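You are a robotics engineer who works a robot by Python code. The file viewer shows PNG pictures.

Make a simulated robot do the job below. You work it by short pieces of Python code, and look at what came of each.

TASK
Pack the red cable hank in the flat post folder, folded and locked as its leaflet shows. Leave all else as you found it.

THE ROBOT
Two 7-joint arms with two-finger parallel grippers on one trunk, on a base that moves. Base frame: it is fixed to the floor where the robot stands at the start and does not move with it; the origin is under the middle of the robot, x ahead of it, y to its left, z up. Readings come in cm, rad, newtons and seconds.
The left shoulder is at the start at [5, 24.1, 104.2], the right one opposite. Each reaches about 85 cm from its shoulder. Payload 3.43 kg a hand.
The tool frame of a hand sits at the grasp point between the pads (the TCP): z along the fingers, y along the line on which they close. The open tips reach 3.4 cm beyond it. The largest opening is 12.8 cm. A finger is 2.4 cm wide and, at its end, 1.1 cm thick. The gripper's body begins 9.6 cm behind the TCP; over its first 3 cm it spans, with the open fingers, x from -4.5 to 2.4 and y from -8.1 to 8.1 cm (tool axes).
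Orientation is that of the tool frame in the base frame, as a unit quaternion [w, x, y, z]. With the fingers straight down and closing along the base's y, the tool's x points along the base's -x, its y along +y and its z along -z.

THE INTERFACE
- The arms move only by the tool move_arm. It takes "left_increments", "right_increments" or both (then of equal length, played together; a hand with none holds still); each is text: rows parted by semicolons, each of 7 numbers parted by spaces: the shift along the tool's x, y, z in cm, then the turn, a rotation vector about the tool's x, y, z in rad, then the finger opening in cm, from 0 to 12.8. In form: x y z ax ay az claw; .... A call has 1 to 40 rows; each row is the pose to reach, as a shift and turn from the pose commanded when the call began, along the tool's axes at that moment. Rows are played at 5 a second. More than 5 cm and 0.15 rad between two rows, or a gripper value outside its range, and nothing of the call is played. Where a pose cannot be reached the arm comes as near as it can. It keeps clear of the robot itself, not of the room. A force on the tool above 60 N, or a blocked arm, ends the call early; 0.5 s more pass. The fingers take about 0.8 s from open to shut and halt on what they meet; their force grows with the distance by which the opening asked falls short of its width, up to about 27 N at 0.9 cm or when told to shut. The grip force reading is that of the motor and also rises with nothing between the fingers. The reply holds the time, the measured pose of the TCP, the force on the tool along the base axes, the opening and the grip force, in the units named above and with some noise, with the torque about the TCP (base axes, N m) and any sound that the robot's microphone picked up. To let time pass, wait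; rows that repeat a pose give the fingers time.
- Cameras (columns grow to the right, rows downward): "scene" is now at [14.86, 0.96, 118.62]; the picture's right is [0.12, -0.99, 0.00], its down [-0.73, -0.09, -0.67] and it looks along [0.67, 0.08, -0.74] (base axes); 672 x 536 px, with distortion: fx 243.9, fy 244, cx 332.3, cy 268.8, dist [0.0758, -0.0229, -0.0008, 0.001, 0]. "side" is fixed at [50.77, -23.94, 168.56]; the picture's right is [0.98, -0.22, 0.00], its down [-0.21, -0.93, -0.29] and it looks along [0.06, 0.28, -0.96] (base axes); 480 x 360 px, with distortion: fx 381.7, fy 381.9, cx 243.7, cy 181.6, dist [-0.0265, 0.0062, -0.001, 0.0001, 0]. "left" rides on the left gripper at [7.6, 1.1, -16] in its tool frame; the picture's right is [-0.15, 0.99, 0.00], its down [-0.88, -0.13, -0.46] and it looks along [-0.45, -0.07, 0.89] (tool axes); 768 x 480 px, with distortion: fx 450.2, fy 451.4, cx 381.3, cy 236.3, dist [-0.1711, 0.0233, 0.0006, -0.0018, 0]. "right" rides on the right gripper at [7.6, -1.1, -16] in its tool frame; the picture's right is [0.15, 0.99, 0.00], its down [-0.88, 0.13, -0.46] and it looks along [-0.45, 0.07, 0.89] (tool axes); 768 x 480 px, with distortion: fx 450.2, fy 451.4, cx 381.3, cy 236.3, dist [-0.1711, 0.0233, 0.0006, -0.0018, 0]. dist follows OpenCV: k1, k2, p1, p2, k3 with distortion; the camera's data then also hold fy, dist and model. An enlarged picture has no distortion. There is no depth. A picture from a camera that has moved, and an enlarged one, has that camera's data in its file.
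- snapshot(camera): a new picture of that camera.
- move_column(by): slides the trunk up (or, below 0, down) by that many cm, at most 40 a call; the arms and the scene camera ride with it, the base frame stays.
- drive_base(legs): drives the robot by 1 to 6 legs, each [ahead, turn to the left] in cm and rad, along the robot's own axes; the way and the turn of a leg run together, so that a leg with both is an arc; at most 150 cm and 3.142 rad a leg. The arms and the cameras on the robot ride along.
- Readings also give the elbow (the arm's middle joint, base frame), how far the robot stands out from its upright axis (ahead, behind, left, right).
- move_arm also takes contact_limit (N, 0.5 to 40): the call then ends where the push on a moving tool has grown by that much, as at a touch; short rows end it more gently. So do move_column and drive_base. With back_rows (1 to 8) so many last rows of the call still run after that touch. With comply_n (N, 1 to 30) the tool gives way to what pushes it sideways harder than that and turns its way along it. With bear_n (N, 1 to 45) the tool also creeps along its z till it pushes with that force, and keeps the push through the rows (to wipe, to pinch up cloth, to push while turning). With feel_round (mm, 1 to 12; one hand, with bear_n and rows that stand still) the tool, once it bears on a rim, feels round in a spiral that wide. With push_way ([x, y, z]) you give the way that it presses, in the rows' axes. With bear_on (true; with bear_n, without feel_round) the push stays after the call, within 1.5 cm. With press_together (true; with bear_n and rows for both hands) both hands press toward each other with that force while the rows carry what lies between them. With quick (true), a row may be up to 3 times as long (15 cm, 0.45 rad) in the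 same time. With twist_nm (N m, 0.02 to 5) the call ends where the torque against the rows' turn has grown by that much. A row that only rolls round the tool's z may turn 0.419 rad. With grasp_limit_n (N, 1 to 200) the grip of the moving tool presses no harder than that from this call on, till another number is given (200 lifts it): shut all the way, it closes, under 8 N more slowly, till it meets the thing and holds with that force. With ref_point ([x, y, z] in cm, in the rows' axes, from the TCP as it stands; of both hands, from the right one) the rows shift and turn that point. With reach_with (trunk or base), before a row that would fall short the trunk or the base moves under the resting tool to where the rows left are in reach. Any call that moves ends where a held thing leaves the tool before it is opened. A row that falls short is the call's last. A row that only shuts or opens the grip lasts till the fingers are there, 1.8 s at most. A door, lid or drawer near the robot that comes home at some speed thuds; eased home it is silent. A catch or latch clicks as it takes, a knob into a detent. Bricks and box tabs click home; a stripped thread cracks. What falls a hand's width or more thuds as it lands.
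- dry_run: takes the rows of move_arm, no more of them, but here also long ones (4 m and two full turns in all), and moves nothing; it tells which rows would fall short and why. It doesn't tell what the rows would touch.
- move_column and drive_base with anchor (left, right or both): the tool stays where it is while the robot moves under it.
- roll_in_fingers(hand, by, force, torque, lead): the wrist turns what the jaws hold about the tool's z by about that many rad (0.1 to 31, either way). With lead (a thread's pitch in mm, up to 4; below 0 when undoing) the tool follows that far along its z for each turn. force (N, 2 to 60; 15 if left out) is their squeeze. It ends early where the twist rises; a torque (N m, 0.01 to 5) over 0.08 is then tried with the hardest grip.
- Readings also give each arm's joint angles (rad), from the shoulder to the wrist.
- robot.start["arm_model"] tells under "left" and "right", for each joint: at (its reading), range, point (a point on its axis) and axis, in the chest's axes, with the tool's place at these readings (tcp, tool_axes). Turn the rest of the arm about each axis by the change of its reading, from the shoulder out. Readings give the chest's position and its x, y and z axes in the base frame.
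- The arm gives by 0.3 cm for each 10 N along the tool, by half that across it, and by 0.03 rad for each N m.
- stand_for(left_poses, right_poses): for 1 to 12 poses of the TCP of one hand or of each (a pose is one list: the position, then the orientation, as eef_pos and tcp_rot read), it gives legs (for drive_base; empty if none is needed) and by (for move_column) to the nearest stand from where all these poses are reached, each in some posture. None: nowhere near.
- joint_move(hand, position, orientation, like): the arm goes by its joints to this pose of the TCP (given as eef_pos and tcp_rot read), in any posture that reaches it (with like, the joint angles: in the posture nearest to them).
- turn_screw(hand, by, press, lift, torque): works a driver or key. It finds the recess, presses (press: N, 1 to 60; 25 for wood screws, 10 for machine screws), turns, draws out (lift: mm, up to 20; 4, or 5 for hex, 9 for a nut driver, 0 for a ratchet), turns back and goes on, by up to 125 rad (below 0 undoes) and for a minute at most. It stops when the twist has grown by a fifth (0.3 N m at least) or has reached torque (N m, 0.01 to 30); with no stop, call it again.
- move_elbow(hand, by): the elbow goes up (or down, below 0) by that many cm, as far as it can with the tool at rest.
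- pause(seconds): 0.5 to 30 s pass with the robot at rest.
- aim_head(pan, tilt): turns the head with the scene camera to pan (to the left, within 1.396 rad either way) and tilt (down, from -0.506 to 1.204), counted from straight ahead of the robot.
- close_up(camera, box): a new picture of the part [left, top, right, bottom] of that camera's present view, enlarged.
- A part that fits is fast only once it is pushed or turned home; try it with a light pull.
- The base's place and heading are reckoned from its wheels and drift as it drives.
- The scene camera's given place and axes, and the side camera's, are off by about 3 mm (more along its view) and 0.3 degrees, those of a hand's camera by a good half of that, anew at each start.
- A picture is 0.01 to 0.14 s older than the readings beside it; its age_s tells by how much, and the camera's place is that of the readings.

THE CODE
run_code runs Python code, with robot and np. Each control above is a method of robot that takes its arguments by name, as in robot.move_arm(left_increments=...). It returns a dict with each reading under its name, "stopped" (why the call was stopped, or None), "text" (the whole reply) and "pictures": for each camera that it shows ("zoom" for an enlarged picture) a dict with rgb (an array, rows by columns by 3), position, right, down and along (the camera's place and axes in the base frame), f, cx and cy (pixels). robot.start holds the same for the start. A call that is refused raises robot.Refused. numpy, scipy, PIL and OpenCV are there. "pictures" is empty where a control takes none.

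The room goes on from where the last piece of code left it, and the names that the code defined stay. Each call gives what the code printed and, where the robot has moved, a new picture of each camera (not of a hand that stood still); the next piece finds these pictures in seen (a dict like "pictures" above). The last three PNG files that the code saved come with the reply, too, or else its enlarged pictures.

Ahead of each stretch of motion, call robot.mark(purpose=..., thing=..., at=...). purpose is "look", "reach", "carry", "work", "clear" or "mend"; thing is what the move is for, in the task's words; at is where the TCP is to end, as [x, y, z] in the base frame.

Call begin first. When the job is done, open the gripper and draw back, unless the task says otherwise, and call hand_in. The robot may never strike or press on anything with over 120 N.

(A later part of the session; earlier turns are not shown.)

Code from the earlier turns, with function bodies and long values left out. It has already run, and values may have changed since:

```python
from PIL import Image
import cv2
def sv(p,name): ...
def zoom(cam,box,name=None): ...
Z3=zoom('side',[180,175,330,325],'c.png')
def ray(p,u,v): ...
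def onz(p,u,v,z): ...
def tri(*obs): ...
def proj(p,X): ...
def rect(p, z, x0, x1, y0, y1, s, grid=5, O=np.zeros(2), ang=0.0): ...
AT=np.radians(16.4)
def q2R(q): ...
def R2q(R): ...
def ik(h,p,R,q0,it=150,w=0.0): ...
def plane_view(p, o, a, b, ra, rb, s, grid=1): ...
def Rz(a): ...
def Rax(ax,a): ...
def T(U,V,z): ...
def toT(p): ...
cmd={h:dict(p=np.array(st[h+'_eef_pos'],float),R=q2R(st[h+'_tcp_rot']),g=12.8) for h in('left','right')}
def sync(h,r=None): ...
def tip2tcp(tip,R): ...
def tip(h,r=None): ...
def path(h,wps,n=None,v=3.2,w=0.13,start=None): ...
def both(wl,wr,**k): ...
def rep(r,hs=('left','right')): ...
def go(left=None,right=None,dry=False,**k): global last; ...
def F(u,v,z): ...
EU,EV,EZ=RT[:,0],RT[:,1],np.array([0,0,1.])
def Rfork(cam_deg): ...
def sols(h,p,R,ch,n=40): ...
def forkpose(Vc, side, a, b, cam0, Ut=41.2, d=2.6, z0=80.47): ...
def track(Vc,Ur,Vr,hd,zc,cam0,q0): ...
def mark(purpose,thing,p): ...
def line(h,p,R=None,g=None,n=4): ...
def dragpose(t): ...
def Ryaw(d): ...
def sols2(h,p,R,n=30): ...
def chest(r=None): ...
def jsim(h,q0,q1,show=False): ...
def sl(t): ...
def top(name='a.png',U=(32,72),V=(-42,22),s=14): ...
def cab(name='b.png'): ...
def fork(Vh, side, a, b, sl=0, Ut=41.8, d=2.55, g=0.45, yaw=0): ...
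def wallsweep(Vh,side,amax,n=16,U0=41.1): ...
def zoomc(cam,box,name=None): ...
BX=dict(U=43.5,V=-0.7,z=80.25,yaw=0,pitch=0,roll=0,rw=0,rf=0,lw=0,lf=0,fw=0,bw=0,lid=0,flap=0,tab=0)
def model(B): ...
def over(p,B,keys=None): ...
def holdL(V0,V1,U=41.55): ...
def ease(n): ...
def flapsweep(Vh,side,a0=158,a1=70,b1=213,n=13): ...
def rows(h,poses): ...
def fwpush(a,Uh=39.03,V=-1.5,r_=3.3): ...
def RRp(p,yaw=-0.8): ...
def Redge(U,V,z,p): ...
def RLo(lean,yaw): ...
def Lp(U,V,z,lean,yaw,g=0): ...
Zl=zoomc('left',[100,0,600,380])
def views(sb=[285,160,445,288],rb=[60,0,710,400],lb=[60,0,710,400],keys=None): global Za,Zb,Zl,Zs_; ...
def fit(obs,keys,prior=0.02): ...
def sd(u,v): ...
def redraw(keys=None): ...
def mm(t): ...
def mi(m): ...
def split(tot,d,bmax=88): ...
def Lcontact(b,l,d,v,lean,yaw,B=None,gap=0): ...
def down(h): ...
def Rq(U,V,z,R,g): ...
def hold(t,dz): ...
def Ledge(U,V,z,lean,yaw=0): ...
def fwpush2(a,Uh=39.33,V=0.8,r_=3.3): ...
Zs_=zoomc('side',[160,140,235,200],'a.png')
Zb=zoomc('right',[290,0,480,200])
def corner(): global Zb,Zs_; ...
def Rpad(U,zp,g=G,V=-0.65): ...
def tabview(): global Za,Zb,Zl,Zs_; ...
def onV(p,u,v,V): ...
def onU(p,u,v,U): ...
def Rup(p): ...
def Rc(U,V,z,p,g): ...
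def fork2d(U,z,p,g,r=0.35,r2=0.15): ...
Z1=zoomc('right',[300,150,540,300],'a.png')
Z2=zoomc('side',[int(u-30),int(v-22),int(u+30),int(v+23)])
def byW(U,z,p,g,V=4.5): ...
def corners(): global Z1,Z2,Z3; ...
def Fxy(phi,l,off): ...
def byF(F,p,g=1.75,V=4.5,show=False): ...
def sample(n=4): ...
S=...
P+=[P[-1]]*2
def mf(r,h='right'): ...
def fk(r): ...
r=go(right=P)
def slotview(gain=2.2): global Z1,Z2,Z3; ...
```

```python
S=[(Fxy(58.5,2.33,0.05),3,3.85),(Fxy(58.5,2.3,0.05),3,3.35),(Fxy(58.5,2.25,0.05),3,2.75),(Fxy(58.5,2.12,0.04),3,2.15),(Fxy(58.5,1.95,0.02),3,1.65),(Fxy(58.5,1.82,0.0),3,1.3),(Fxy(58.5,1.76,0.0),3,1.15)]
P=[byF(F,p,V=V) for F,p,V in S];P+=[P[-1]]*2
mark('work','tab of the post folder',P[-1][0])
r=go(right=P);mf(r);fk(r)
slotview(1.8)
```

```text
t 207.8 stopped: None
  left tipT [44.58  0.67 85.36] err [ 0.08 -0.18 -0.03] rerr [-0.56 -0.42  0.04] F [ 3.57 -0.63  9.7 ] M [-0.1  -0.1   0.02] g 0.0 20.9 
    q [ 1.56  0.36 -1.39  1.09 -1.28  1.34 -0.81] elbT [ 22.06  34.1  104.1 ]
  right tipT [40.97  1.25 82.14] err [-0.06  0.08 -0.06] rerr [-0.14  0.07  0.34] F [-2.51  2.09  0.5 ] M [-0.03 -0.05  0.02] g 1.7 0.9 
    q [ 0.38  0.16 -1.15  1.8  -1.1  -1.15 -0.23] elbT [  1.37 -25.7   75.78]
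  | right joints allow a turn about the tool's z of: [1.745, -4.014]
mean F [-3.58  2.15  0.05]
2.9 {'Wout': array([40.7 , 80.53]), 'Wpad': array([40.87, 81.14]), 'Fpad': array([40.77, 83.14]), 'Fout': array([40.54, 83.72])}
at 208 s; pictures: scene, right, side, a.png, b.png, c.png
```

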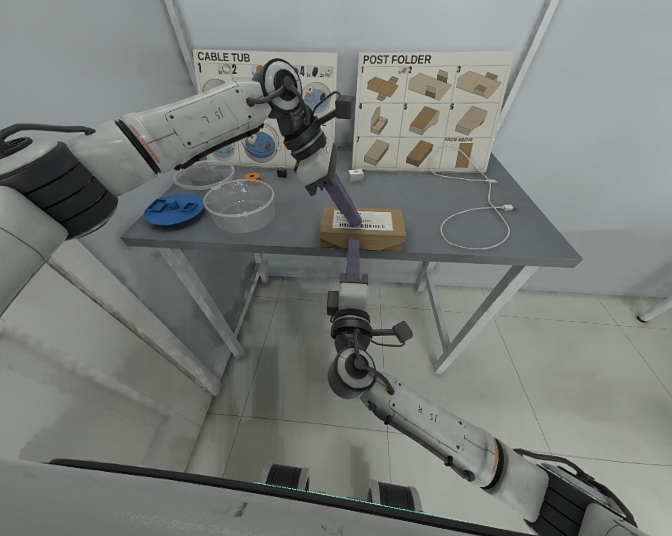

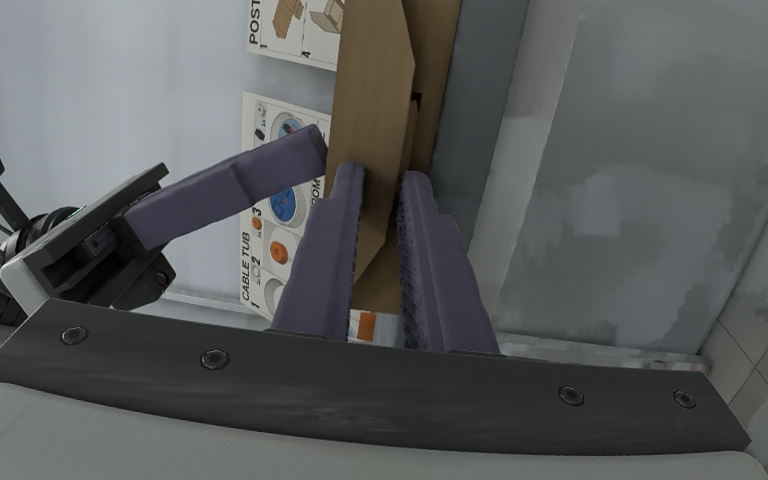

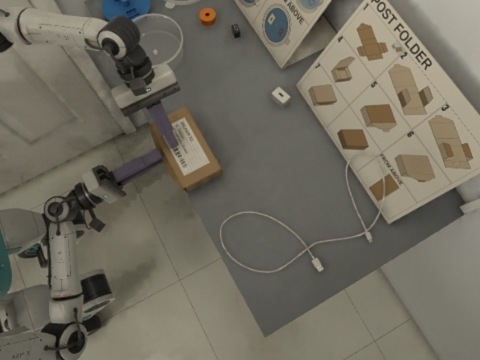

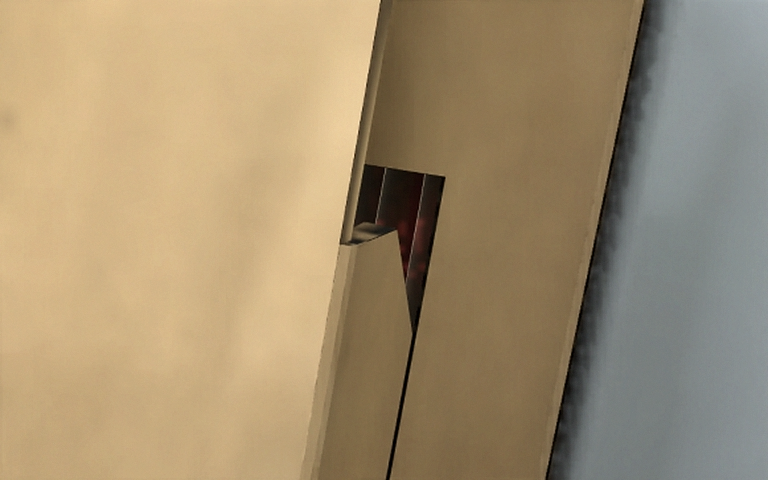

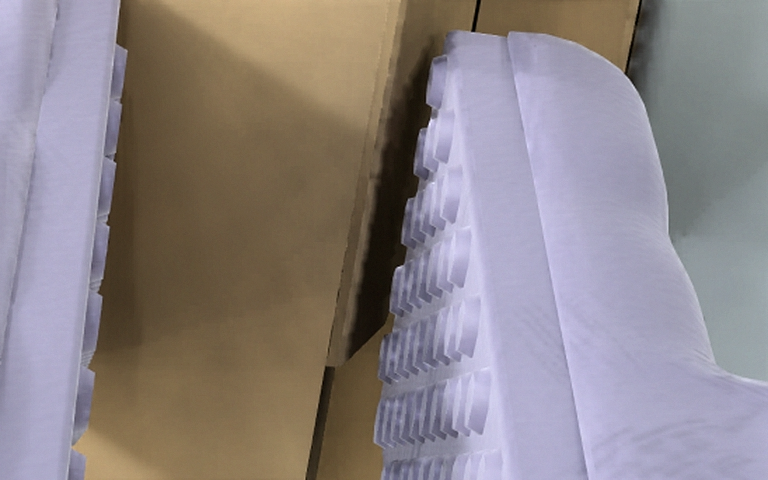

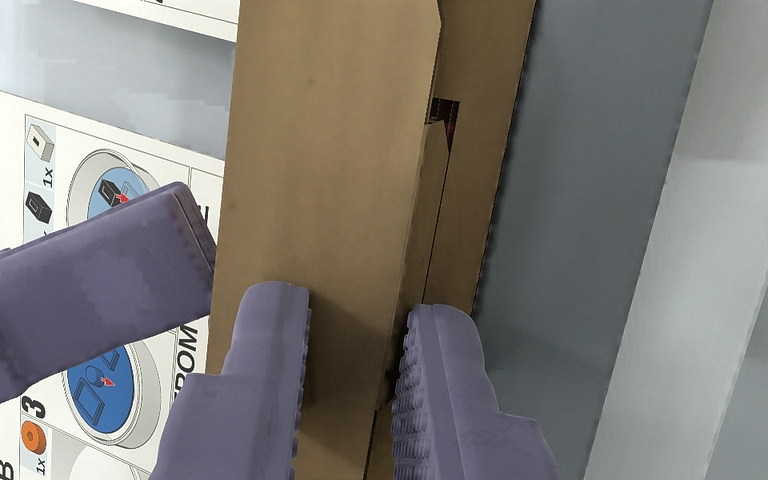

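```python
S=[(Fxy(60,1.67,0.0),3,1.13),(Fxy(63,1.61,-0.02),3,1.13),(Fxy(66.5,1.57,-0.03),3,1.13),(Fxy(69.5,1.55,-0.04),3,1.13)]
P=[byF(F,p,V=V,show=True) for F,p,V in S];P+=[P[-1]]*2
mark('work','tab of the post folder',P[-1][0])
r=go(right=P);mf(r);fk(r)
slotview(1.8)
def flapU():
    p=robot.snapshot(camera='left')['pictures']['left'];u,v=proj(p,T(41,-4.5,82))[0]
    Z=zoomc('left',[int(u-120),int(v-75),int(u+120),int(v+75)]);im=Z['rgb'].copy()
    for U in np.arange(40,42.3,0.5):
        uv=proj(Z,np.array([T(U,-4.6,81.5),T(U,-3.6,81.5)]));cv2.polylines(im,[np.round(uv).astype(np.int32)],False,(0,255,0),1);cv2.putText(im,'%.1f'%U,tuple(int(x) for x in uv[1]+[-14,14]),0,0.4,(255,0,0))
    Image.fromarray(im).save('b.png');return Z
Zl=flapU()
```

```text
F [40.92 83.27] p 3 C [41.12 82.26] Wout [40.85 80.62] Wpad [41.02 81.23]
F [41.04 83.28] p 3 C [41.24 82.26] Wout [40.98 80.62] Wpad [41.14 81.23]
F [41.15 83.27] p 3 C [41.35 82.25] Wout [41.09 80.61] Wpad [41.26 81.22]
F [41.24 83.25] p 3 C [41.45 82.24] Wout [41.18 80.6 ] Wpad [41.35 81.21]
t 209.1 stopped: None
  left tipT [44.59  0.65 85.36] err [ 0.09 -0.19 -0.03] rerr [-0.71 -0.39  0.04] F [ 2.74 -2.37  8.6 ] M [-0.11 -0.12  0.06] g 0.0 21.0 
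    q [ 1.56  0.36 -1.39  1.09 -1.28  1.34 -0.81] elbT [ 22.06  34.1  104.1 ]
  right tipT [41.32  1.25 81.96] err [-0.12  0.09 -0.27] rerr [-0.08  0.12  0.51] F [-4.13  2.26  1.  ] M [-0.03 -0.04  0.1 ] g 1.67 0.3 
    q [ 0.39  0.16 -1.14  1.79 -1.1  -1.15 -0.22] elbT [  1.77 -25.72  75.97]
  | right joints allow a turn about the tool's z of: [1.745, -4.014]
mean F [-4.03  2.61  0.57]
2.9 {'Wout': array([41.05, 80.36]), 'Wpad': array([41.22, 80.97]), 'Fpad': array([41.12, 82.94]), 'Fout': array([40.89, 83.53])}
at 209 s; pictures: scene, right, side, a.png, c.png, b.png
```

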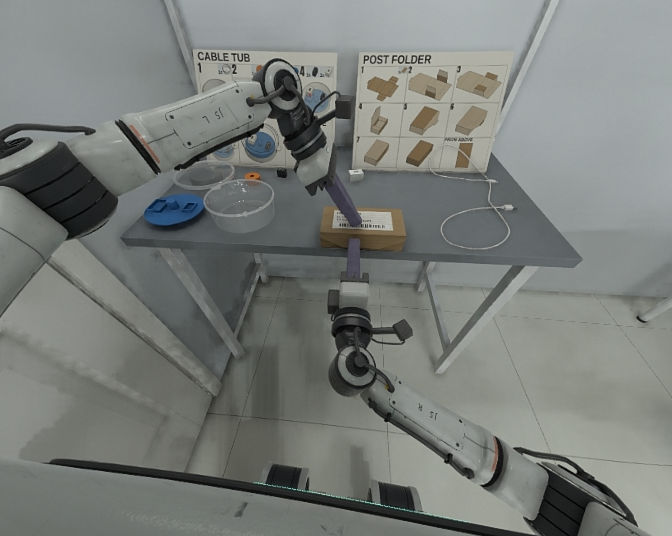

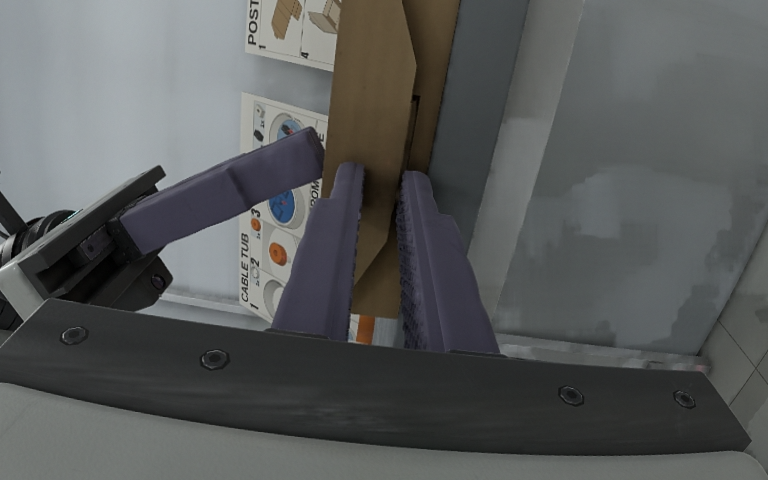

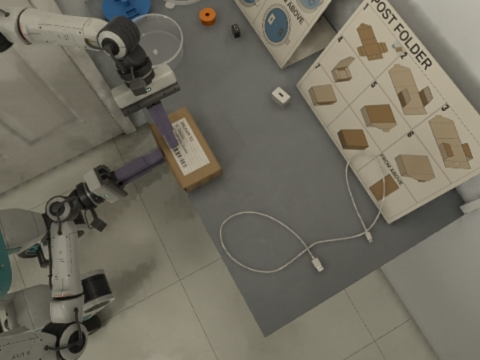

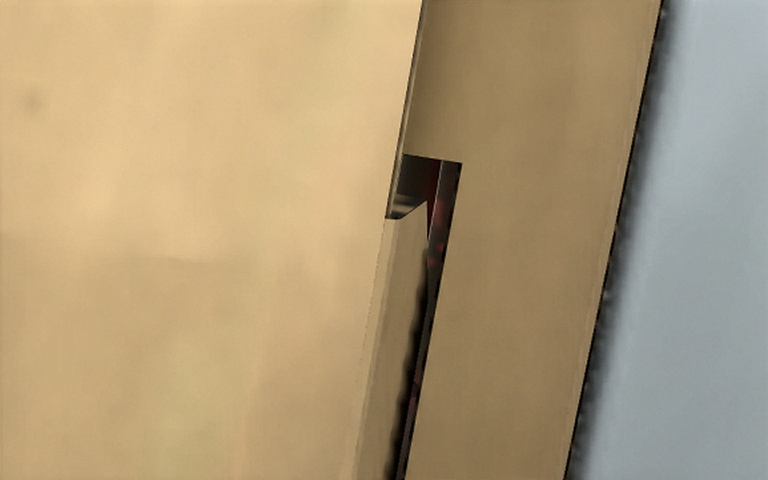

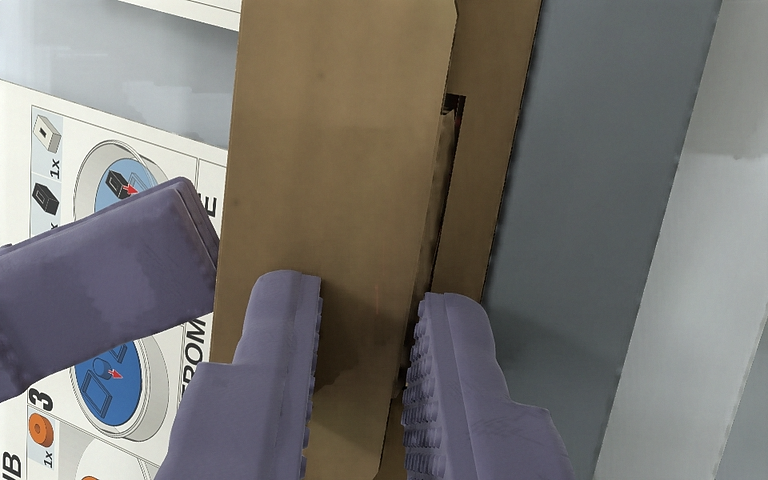

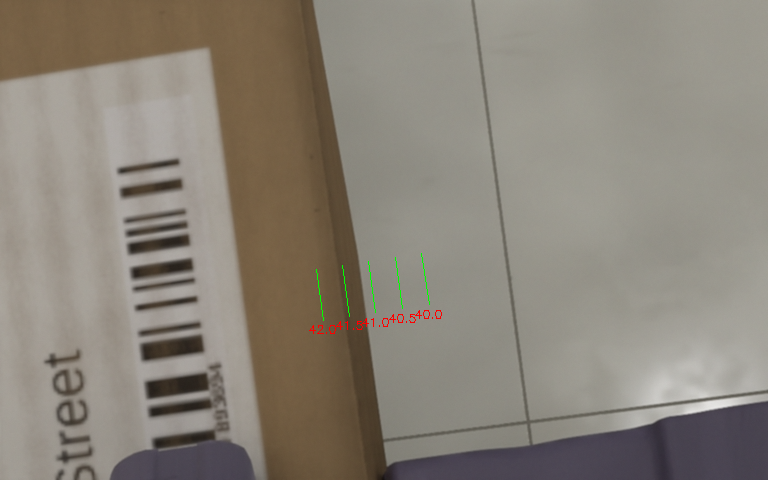

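```python
S=[((41.25,83.0),2.5),((41.26,82.6),1.5),((41.28,82.2),0.3),((41.33,81.95),-0.6),((41.43,81.9),-1),((41.53,81.9),-1),((41.62,81.9),-1),((41.7,81.9),-1),((41.77,81.9),-1)]
P=[byF(F,p,V=1.2) for F,p in S];P+=[P[-1]]*2
mark('work','tab of the post folder',P[-1][0])
r=go(right=P,contact_limit=7);mf(r);fk(r)
print([l for l in r['text'].split('\n') if 'sound' in l.lower() or 'click' in l.lower() or 'heard' in l.lower()])
slotview(1.8);Zl=flapU()
```

```text
t 211.3 stopped: stopped in row 8 (right hand): the force on the tool changed by as much as was asked; the commanded pose now lies on the row's line, as far along as the tool got
  left tipT [44.59  0.68 85.36] err [ 0.09 -0.17 -0.03] rerr [-0.56 -0.42  0.04] F [ 2.81 -0.72  9.2 ] M [-0.12 -0.11  0.02] g 0.0 21.4 
    q [ 1.56  0.36 -1.39  1.09 -1.28  1.34 -0.81] elbT [ 22.06  34.1  104.1 ]
  right tipT [41.61  1.24 80.6 ] err [0. 0. 0.] rerr [0. 0. 0.] F [-2.17 -0.3  -0.7 ] M [-0.01  0.   -0.02] g 1.68 0.1 
    q [ 0.38  0.15 -1.12  1.79 -1.03 -1.16 -0.27] elbT [  1.39 -25.38  75.86]
  | right joints allow a turn about the tool's z of: [1.222, -4.014]
  | heard: click
  | stopped in row 8 (right hand): the force on the tool changed by as much as was asked; the commanded pose now lies on the row's line, as far along as the tool got
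mean F [0. 0. 0.]
-0.8 {'Wout': array([41.24, 79.02]), 'Wpad': array([41.45, 79.61]), 'Fpad': array([41.48, 81.59]), 'Fout': array([41.29, 82.19])}
['heard: click']
at 211 s; pictures: scene, right, side, a.png, c.png, b.png
```

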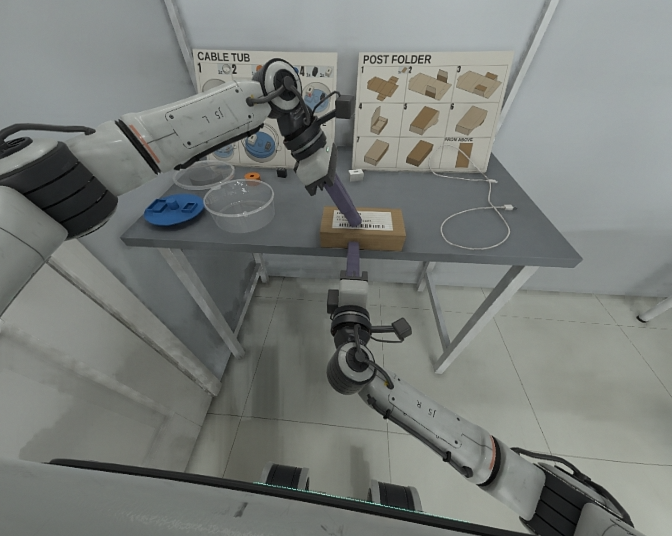

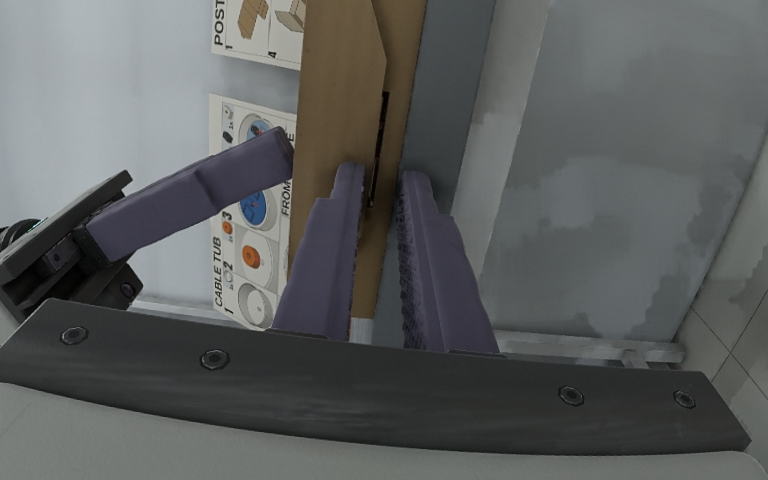

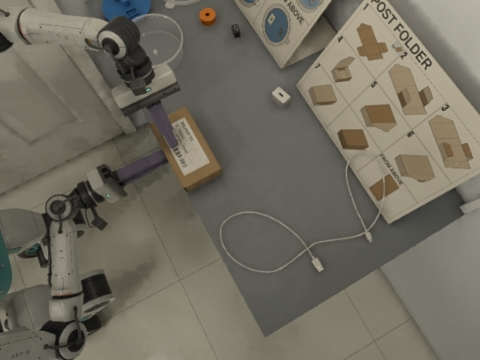

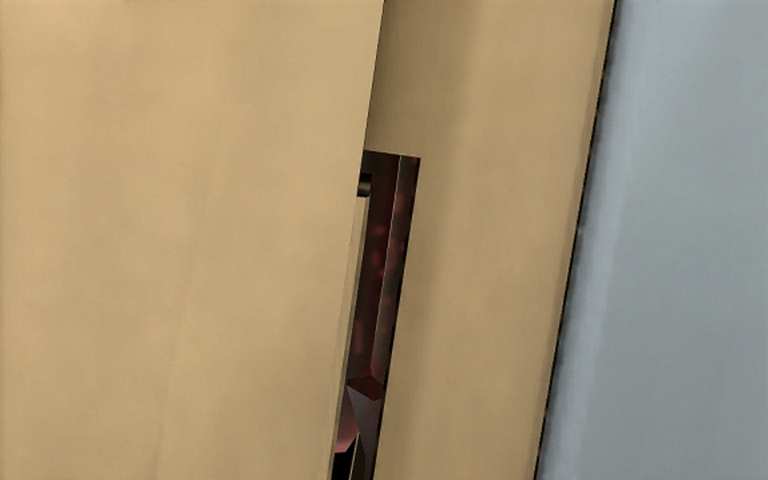

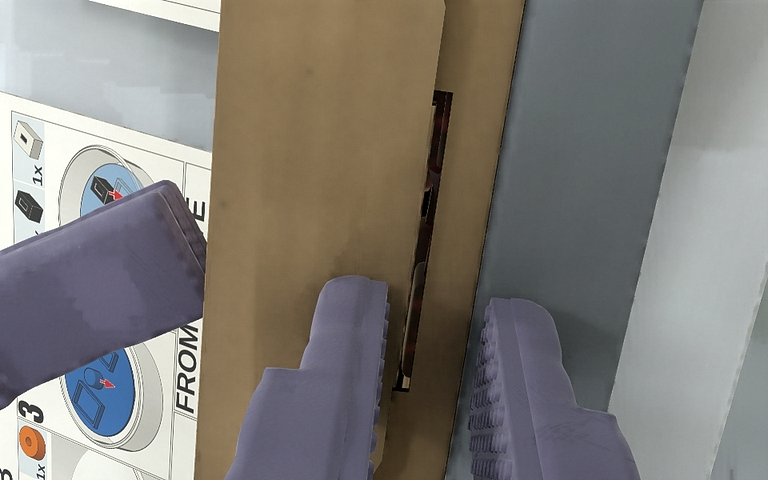

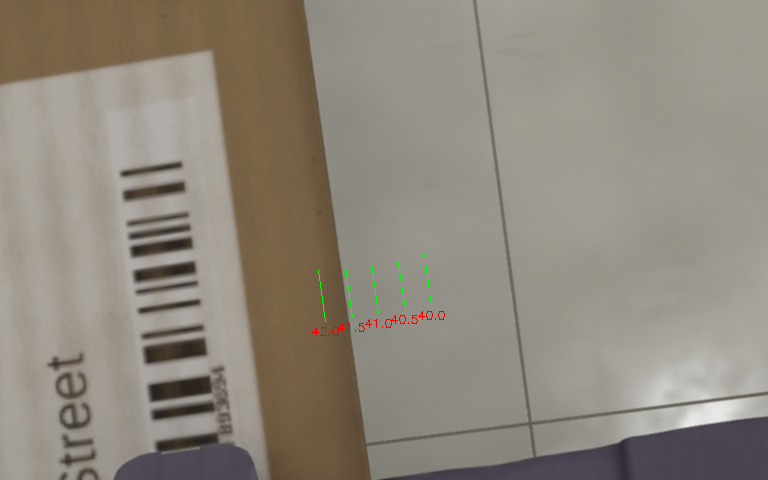

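```python
cmd['right']['g']=1.75
P=[Rc(41.4,1.24,80.65,-0.8,1.75),Rc(40.95,1.24,80.85,-0.6,1.75),Rc(40.4,1.2,81.3,-0.3,1.75),Rc(40.1,1.1,81.6,0,1.75)]
mark('clear','post folder',P[-1][0])
r=go(right=P)
slotview(1.8);Zl=flapU()
BX.update(flap=90,fw=90,tab=90)
s0=robot.start['pictures']['side'];s1=robot.snapshot(camera='side')['pictures']['side']
Image.fromarray(np.hstack([over(s0,BX,['base']),over(s1,BX,['base'])])).resize((1920,720),Image.LANCZOS).save('a.png')
```

```text
t 212.4 stopped: None
  left tipT [44.56  0.69 85.36] err [ 0.06 -0.16 -0.03] rerr [-0.57 -0.39  0.13] F [ 1.43 -0.11  8.8 ] M [-0.07 -0.09  0.  ] g 0.0 21.3 
    q [ 1.56  0.36 -1.39  1.09 -1.28  1.35 -0.81] elbT [ 22.06  34.1  104.1 ]
  right tipT [40.11  0.98 81.74] err [ 0.01 -0.12  0.16] rerr [-0.19  0.26  0.15] F [-0.89  0.16 -0.2 ] M [-0.   -0.04  0.03] g 1.67 0.0 
    q [ 0.36  0.16 -1.13  1.86 -1.04 -1.18 -0.31] elbT [  0.93 -25.65  75.49]
  | right joints allow a turn about the tool's z of: [1.222, -4.014]
at 212 s; pictures: scene, right, side, c.png, b.png, a.png
```

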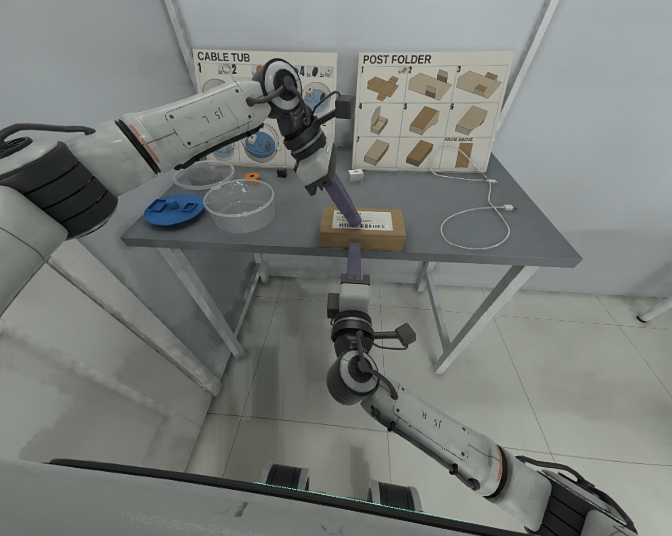

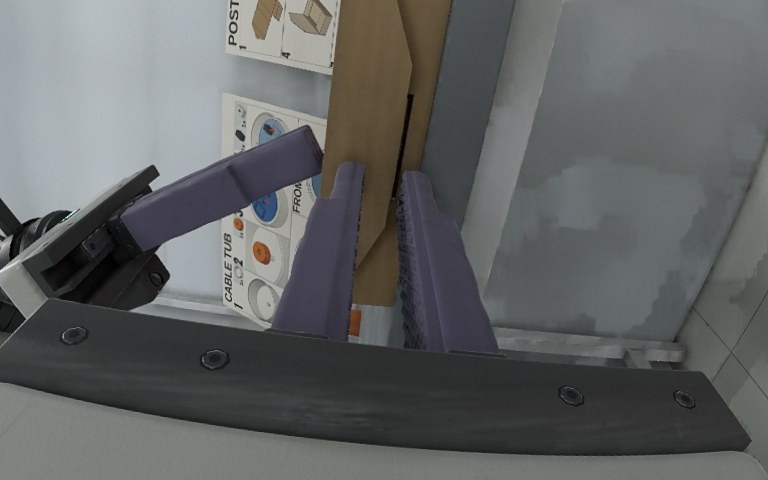

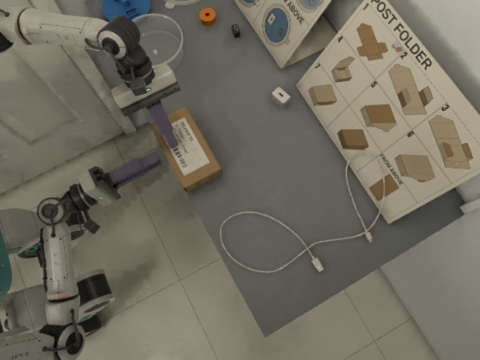

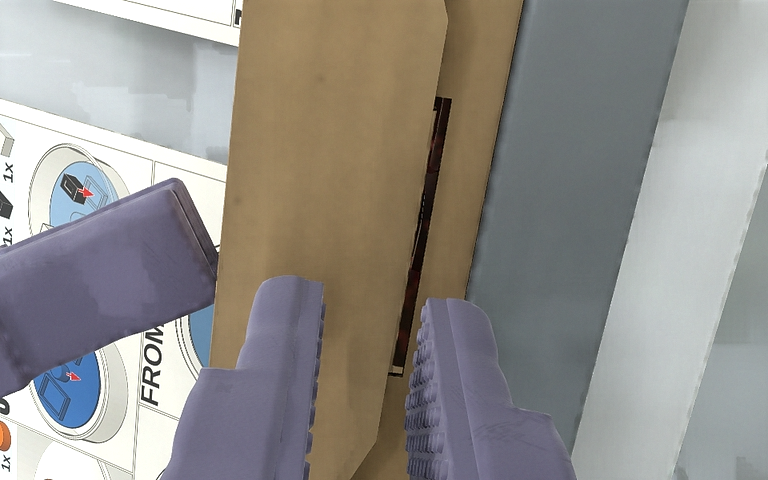

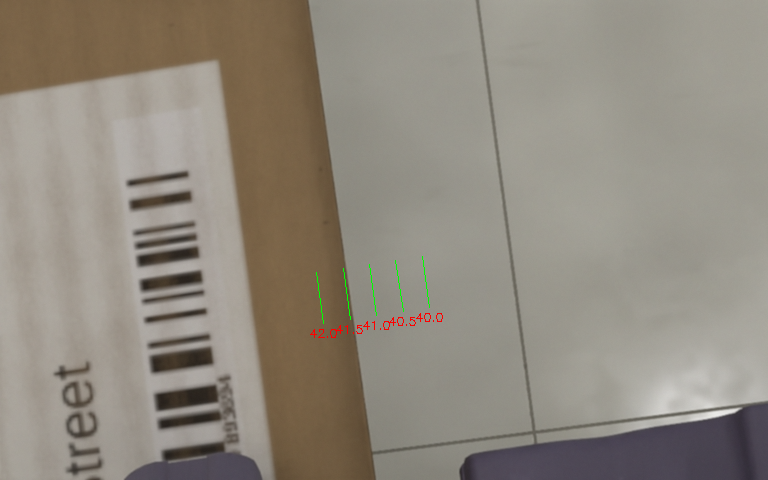

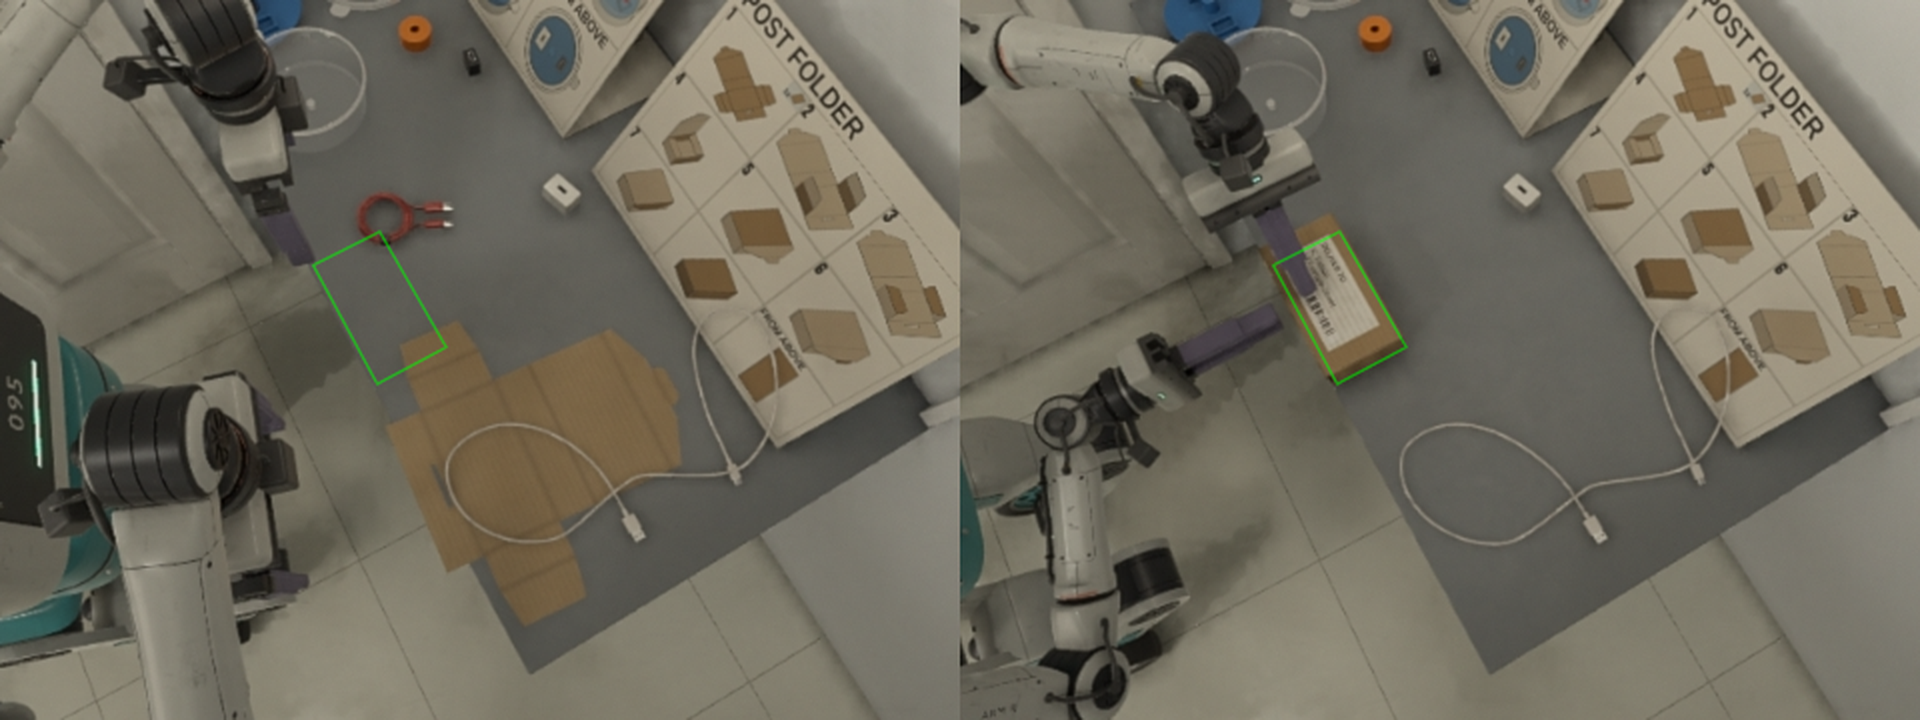

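```python
sync('left');cmd['left']['g']=0
p0=cmd['left']['p'].copy();RL=cmd['left']['R']
P=path('left',[(p0+2.5*EZ+0.3*EV,RL,0.0),(p0+15*EZ+10*EV-7*EU,RL,8.0)],n=11)
P=[(p0+0.35*EZ,RL,0)]+P
d=robot.dry_run(left_increments=rows('left',P));print(d['text'])
if 'every row' in d['text']:
    mark('clear','post folder',P[-1][0])
    r=go(left=P)
    slotview(1.8)
    Za=zoomc('scene',[300,170,425,270],'a.png');Zs_=zoomc('side',[125,95,255,200],'b.png')
```

```text
every row is in reach
t 215.3 stopped: None
  left tipT [ 37.73  10.67 100.02] err [ 0.2  -0.02 -0.33] rerr [ 0.24  0.42 -0.21] F [ 0.25  0.14 -0.9 ] M [-0.03  0.02  0.01] g 8.0 0.1 
    q [ 1.77  0.66 -1.26  1.37 -1.13  1.62 -0.67] elbT [ 17.87  42.37 109.7 ]
  right tipT [40.05  1.   81.84] err [-0.05 -0.11  0.27] rerr [-0.23  0.44  0.22] F [ 0.14  0.48 -0.1 ] M [-0.05 -0.01  0.01] g 1.67 0.0 
    q [ 0.36  0.16 -1.13  1.86 -1.04 -1.18 -0.31] elbT [  0.93 -25.65  75.49]
  | left joints allow a turn about the tool's z of: [2.269, -3.84]
at 215 s; pictures: scene, left, side, c.png, a.png, b.png
```

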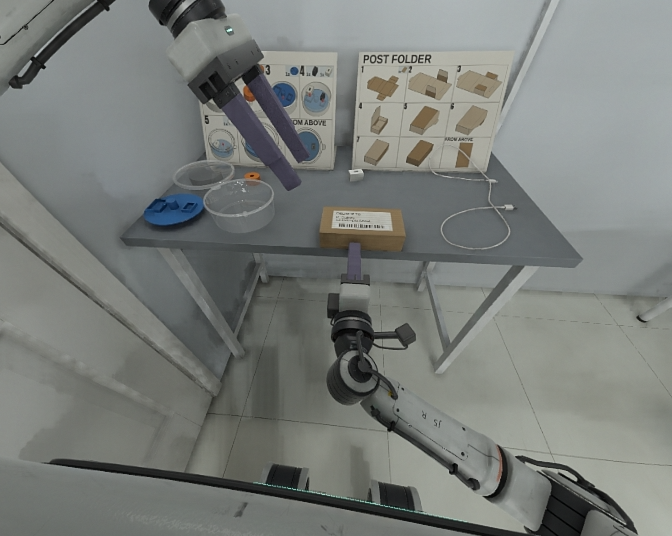

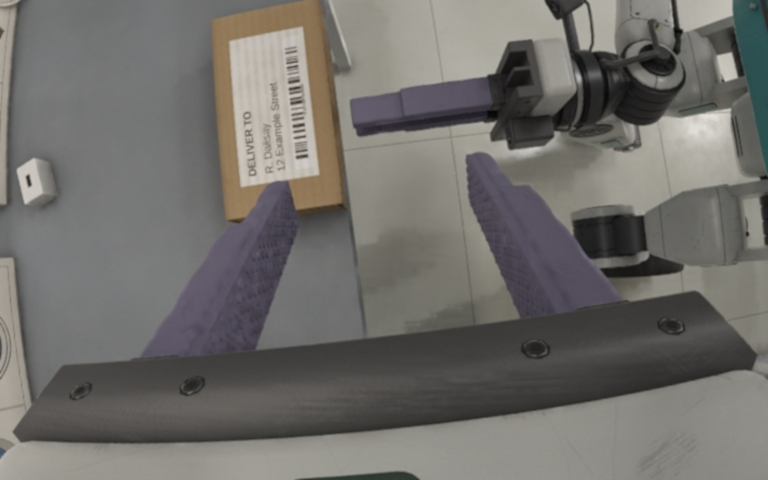

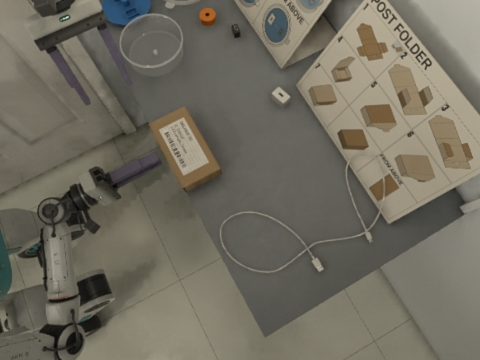

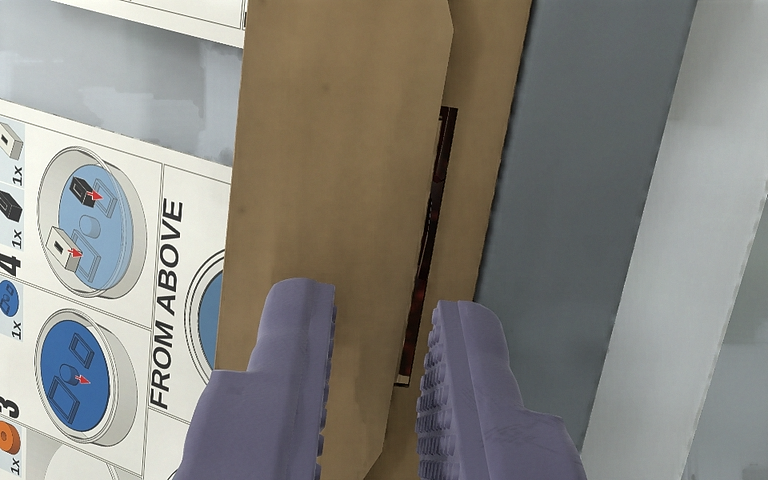

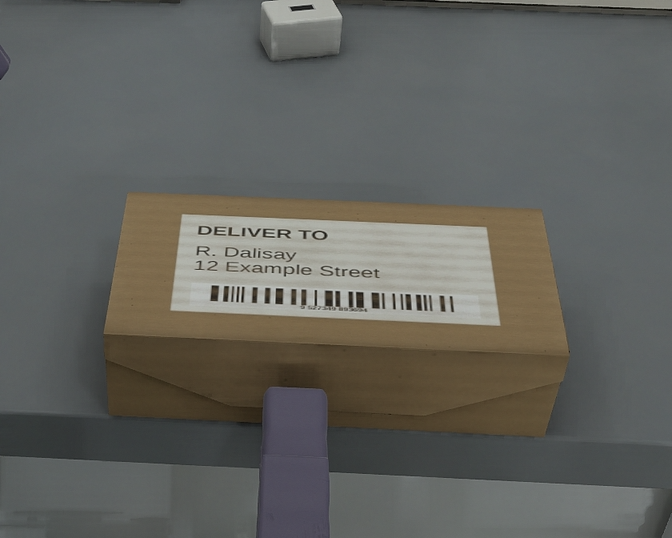

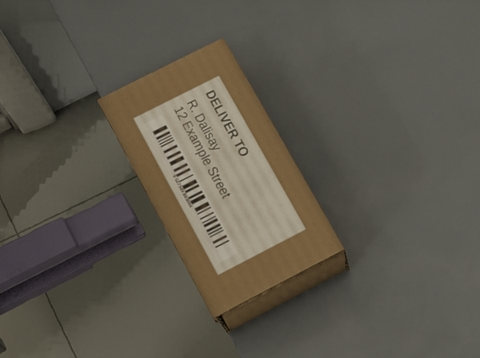

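```python
zoomc('scene',[348,45,518,181],'a.png');zoomc('side',[290,0,480,225],'b.png');zoomc('scene',[350,130,440,176],'c.png');
```

```text
at 215 s; pictures: a.png, b.png, c.png
```

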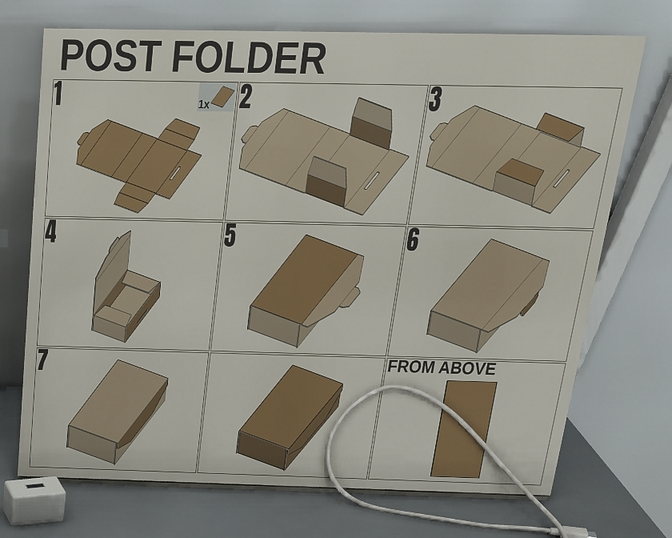

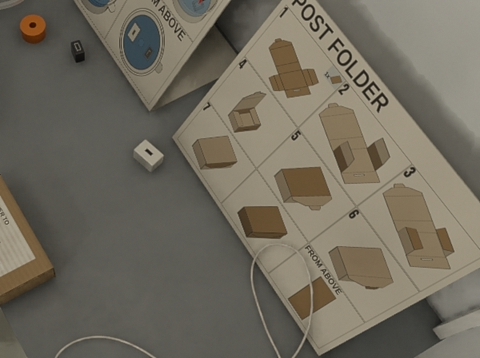

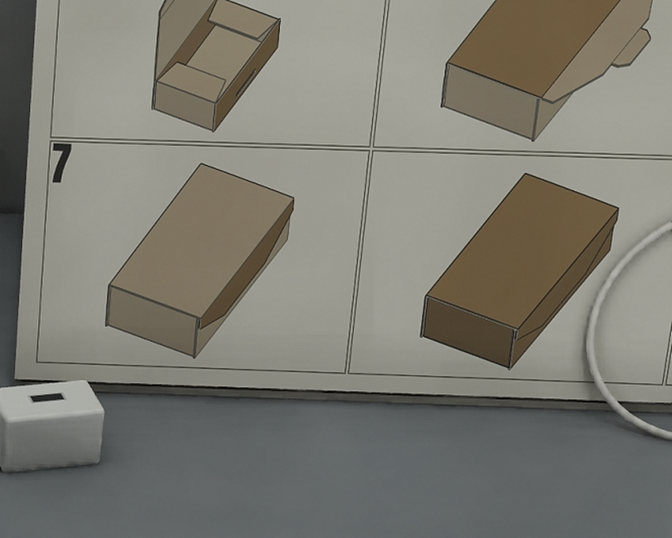

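```python
P=[Rc(40.3,0.7,81.85,0,1.75),Rc(40.7,0.0,82.3,0,1.75),Rc(41.2,-0.55,82.6,0,1.75)]+[Rc(U,-0.7,82.7,0,1.75) for U in(41.7,42.25,42.85,43.45,44.0,44.4,44.6)]
mark('carry','post folder',P[-1][0])
r=go(right=P,contact_limit=8)
if not r['stopped']:
    P=path('right',[Rc(41.0,-1.2,83.3,0,1.75),Rc(33.5,-12,89,0,8.0)],n=11)
    d=robot.dry_run(right_increments=rows('right',P));print(d['text'])
    if 'every row' in d['text']:
        mark('clear','post folder',P[-1][0])
        r=go(right=P,grasp_limit_n=200)
cab()
Za=zoomc('scene',[300,170,425,270],'a.png')
p=robot.snapshot(camera='left')['pictures']['left'];u,v=proj(p,T(48,0,82))[0];v=max(v,125)
zoomc('left',[int(u-200),int(v-125),int(u+200),int(v+125)],'c.png');
```

```text
t 218.2 stopped: None
  left tipT [ 37.74  10.64 100.06] err [ 0.21 -0.06 -0.29] rerr [ 0.24  0.42 -0.21] F [-0.28 -0.23 -0.5 ] M [-0.02 -0.    0.01] g 8.0 0.1 
    q [ 1.77  0.66 -1.26  1.37 -1.13  1.63 -0.67] elbT [ 17.81  42.23 109.69]
  right tipT [44.64 -0.69 82.93] err [0.04 0.01 0.25] rerr [-0.24  0.32  0.1 ] F [-1.07 -0.1   0.3 ] M [ 0.01 -0.04  0.01] g 1.65 0.0 
    q [ 0.43  0.17 -1.05  1.8  -0.94 -1.1  -0.32] elbT [  3.21 -26.4   76.6 ]
  | right joints allow a turn about the tool's z of: [1.396, -4.014]
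every row is in reach
t 220.7 stopped: None
  left tipT [ 37.75  10.65 100.05] err [ 0.22 -0.05 -0.3 ] rerr [ 0.35  0.5  -0.16] F [-0.4 -0.3 -0.2] M [ 0.03 -0.02  0.  ] g 8.0 0.0 
    q [ 1.77  0.66 -1.26  1.37 -1.13  1.63 -0.67] elbT [ 17.81  42.23 109.69]
  right tipT [ 33.57 -12.1   89.23] err [ 0.07 -0.12  0.25] rerr [-0.24  0.32  0.33] F [-0.27  0.5  -0.7 ] M [ 0.   -0.02  0.02] g 8.04 0.0 
    q [ 0.24  0.59 -0.97  2.45 -0.83 -1.25 -0.47] elbT [ -3.67 -37.92  78.44]
  | right joints allow a turn about the tool's z of: [2.269, -3.665]
at 221 s; pictures: scene, right, side, b.png, a.png, c.png
```

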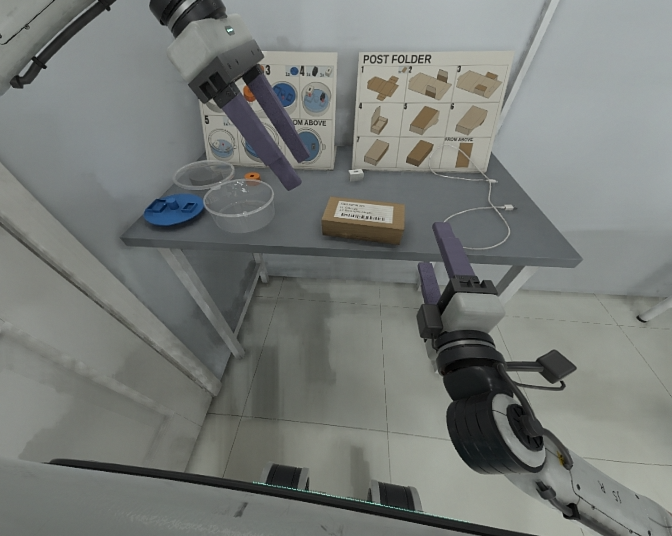

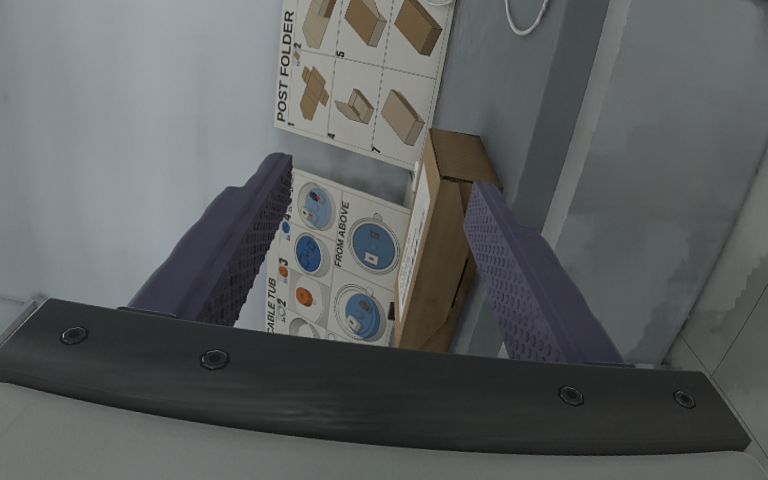

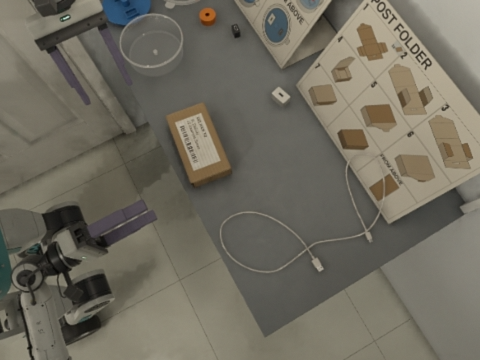

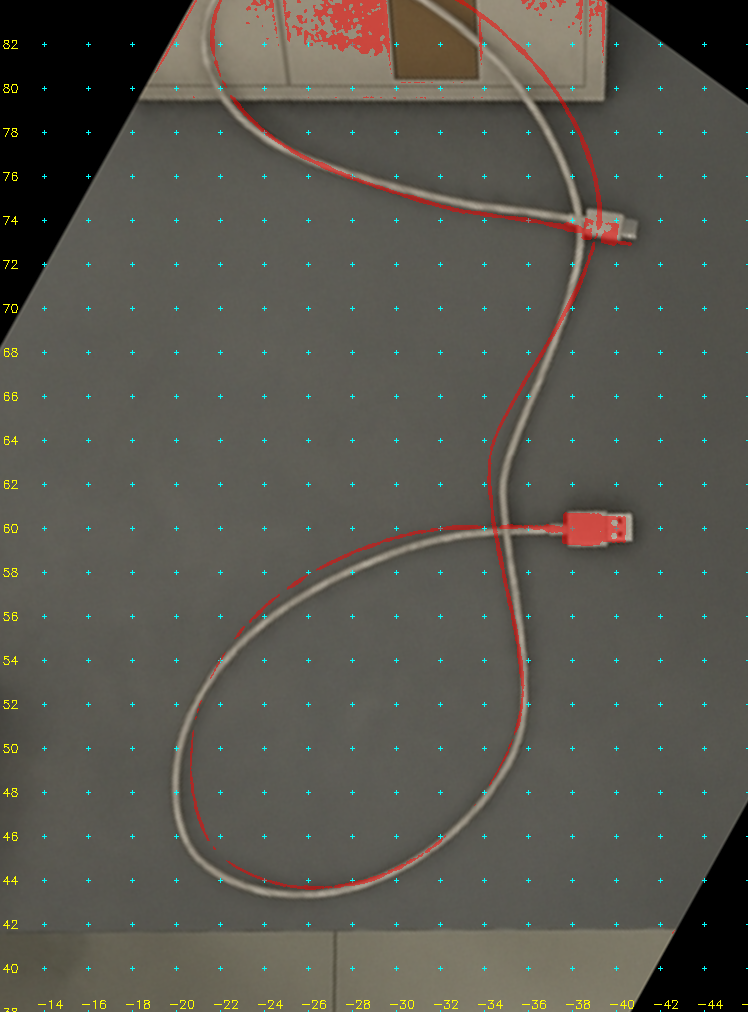

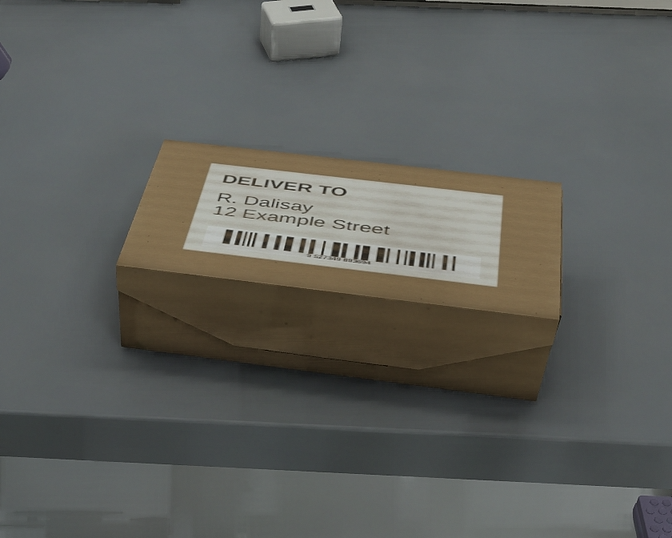

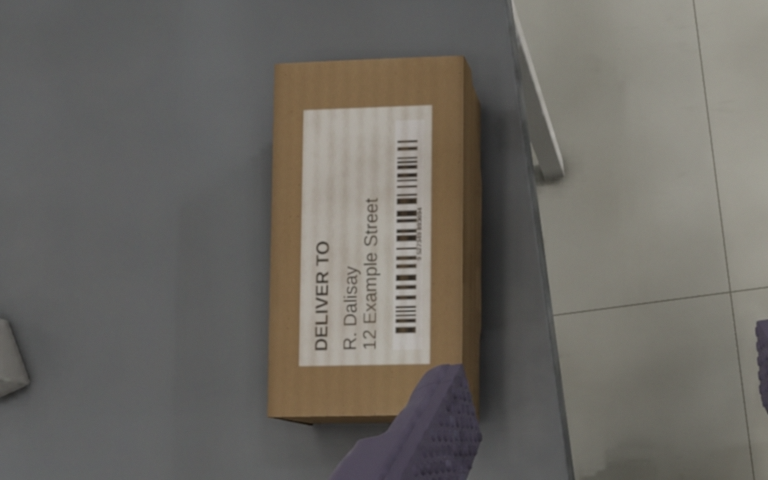

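```python
r=robot.pause(seconds=3);print([l for l in r['text'].split('\n') if 'heard' in l])
s0=robot.start['pictures']['side']['rgb'];s1=robot.snapshot(camera='side')['pictures']['side']['rgb']
Image.fromarray(((s0.astype(float)+s1)/2).astype(np.uint8)).resize((1200,900),Image.LANCZOS).save('a.png')
Z=zoomc('right',[260,115,660,365]);Image.fromarray(np.rot90(np.clip(Z['rgb']*1.5,0,255).astype(np.uint8),-1)).save('b.png')
a=robot.start['pictures']['scene'];b=robot.snapshot(camera='scene')['pictures']['scene']
Image.fromarray(np.vstack([rect(a,81,38,90,-46,54,9,grid=0,ang=AT),rect(b,81,38,90,-46,54,9,grid=0,ang=AT)])).save('c.png')
```

```text
[]
at 224 s; pictures: scene, side, a.png, b.png, c.png
```

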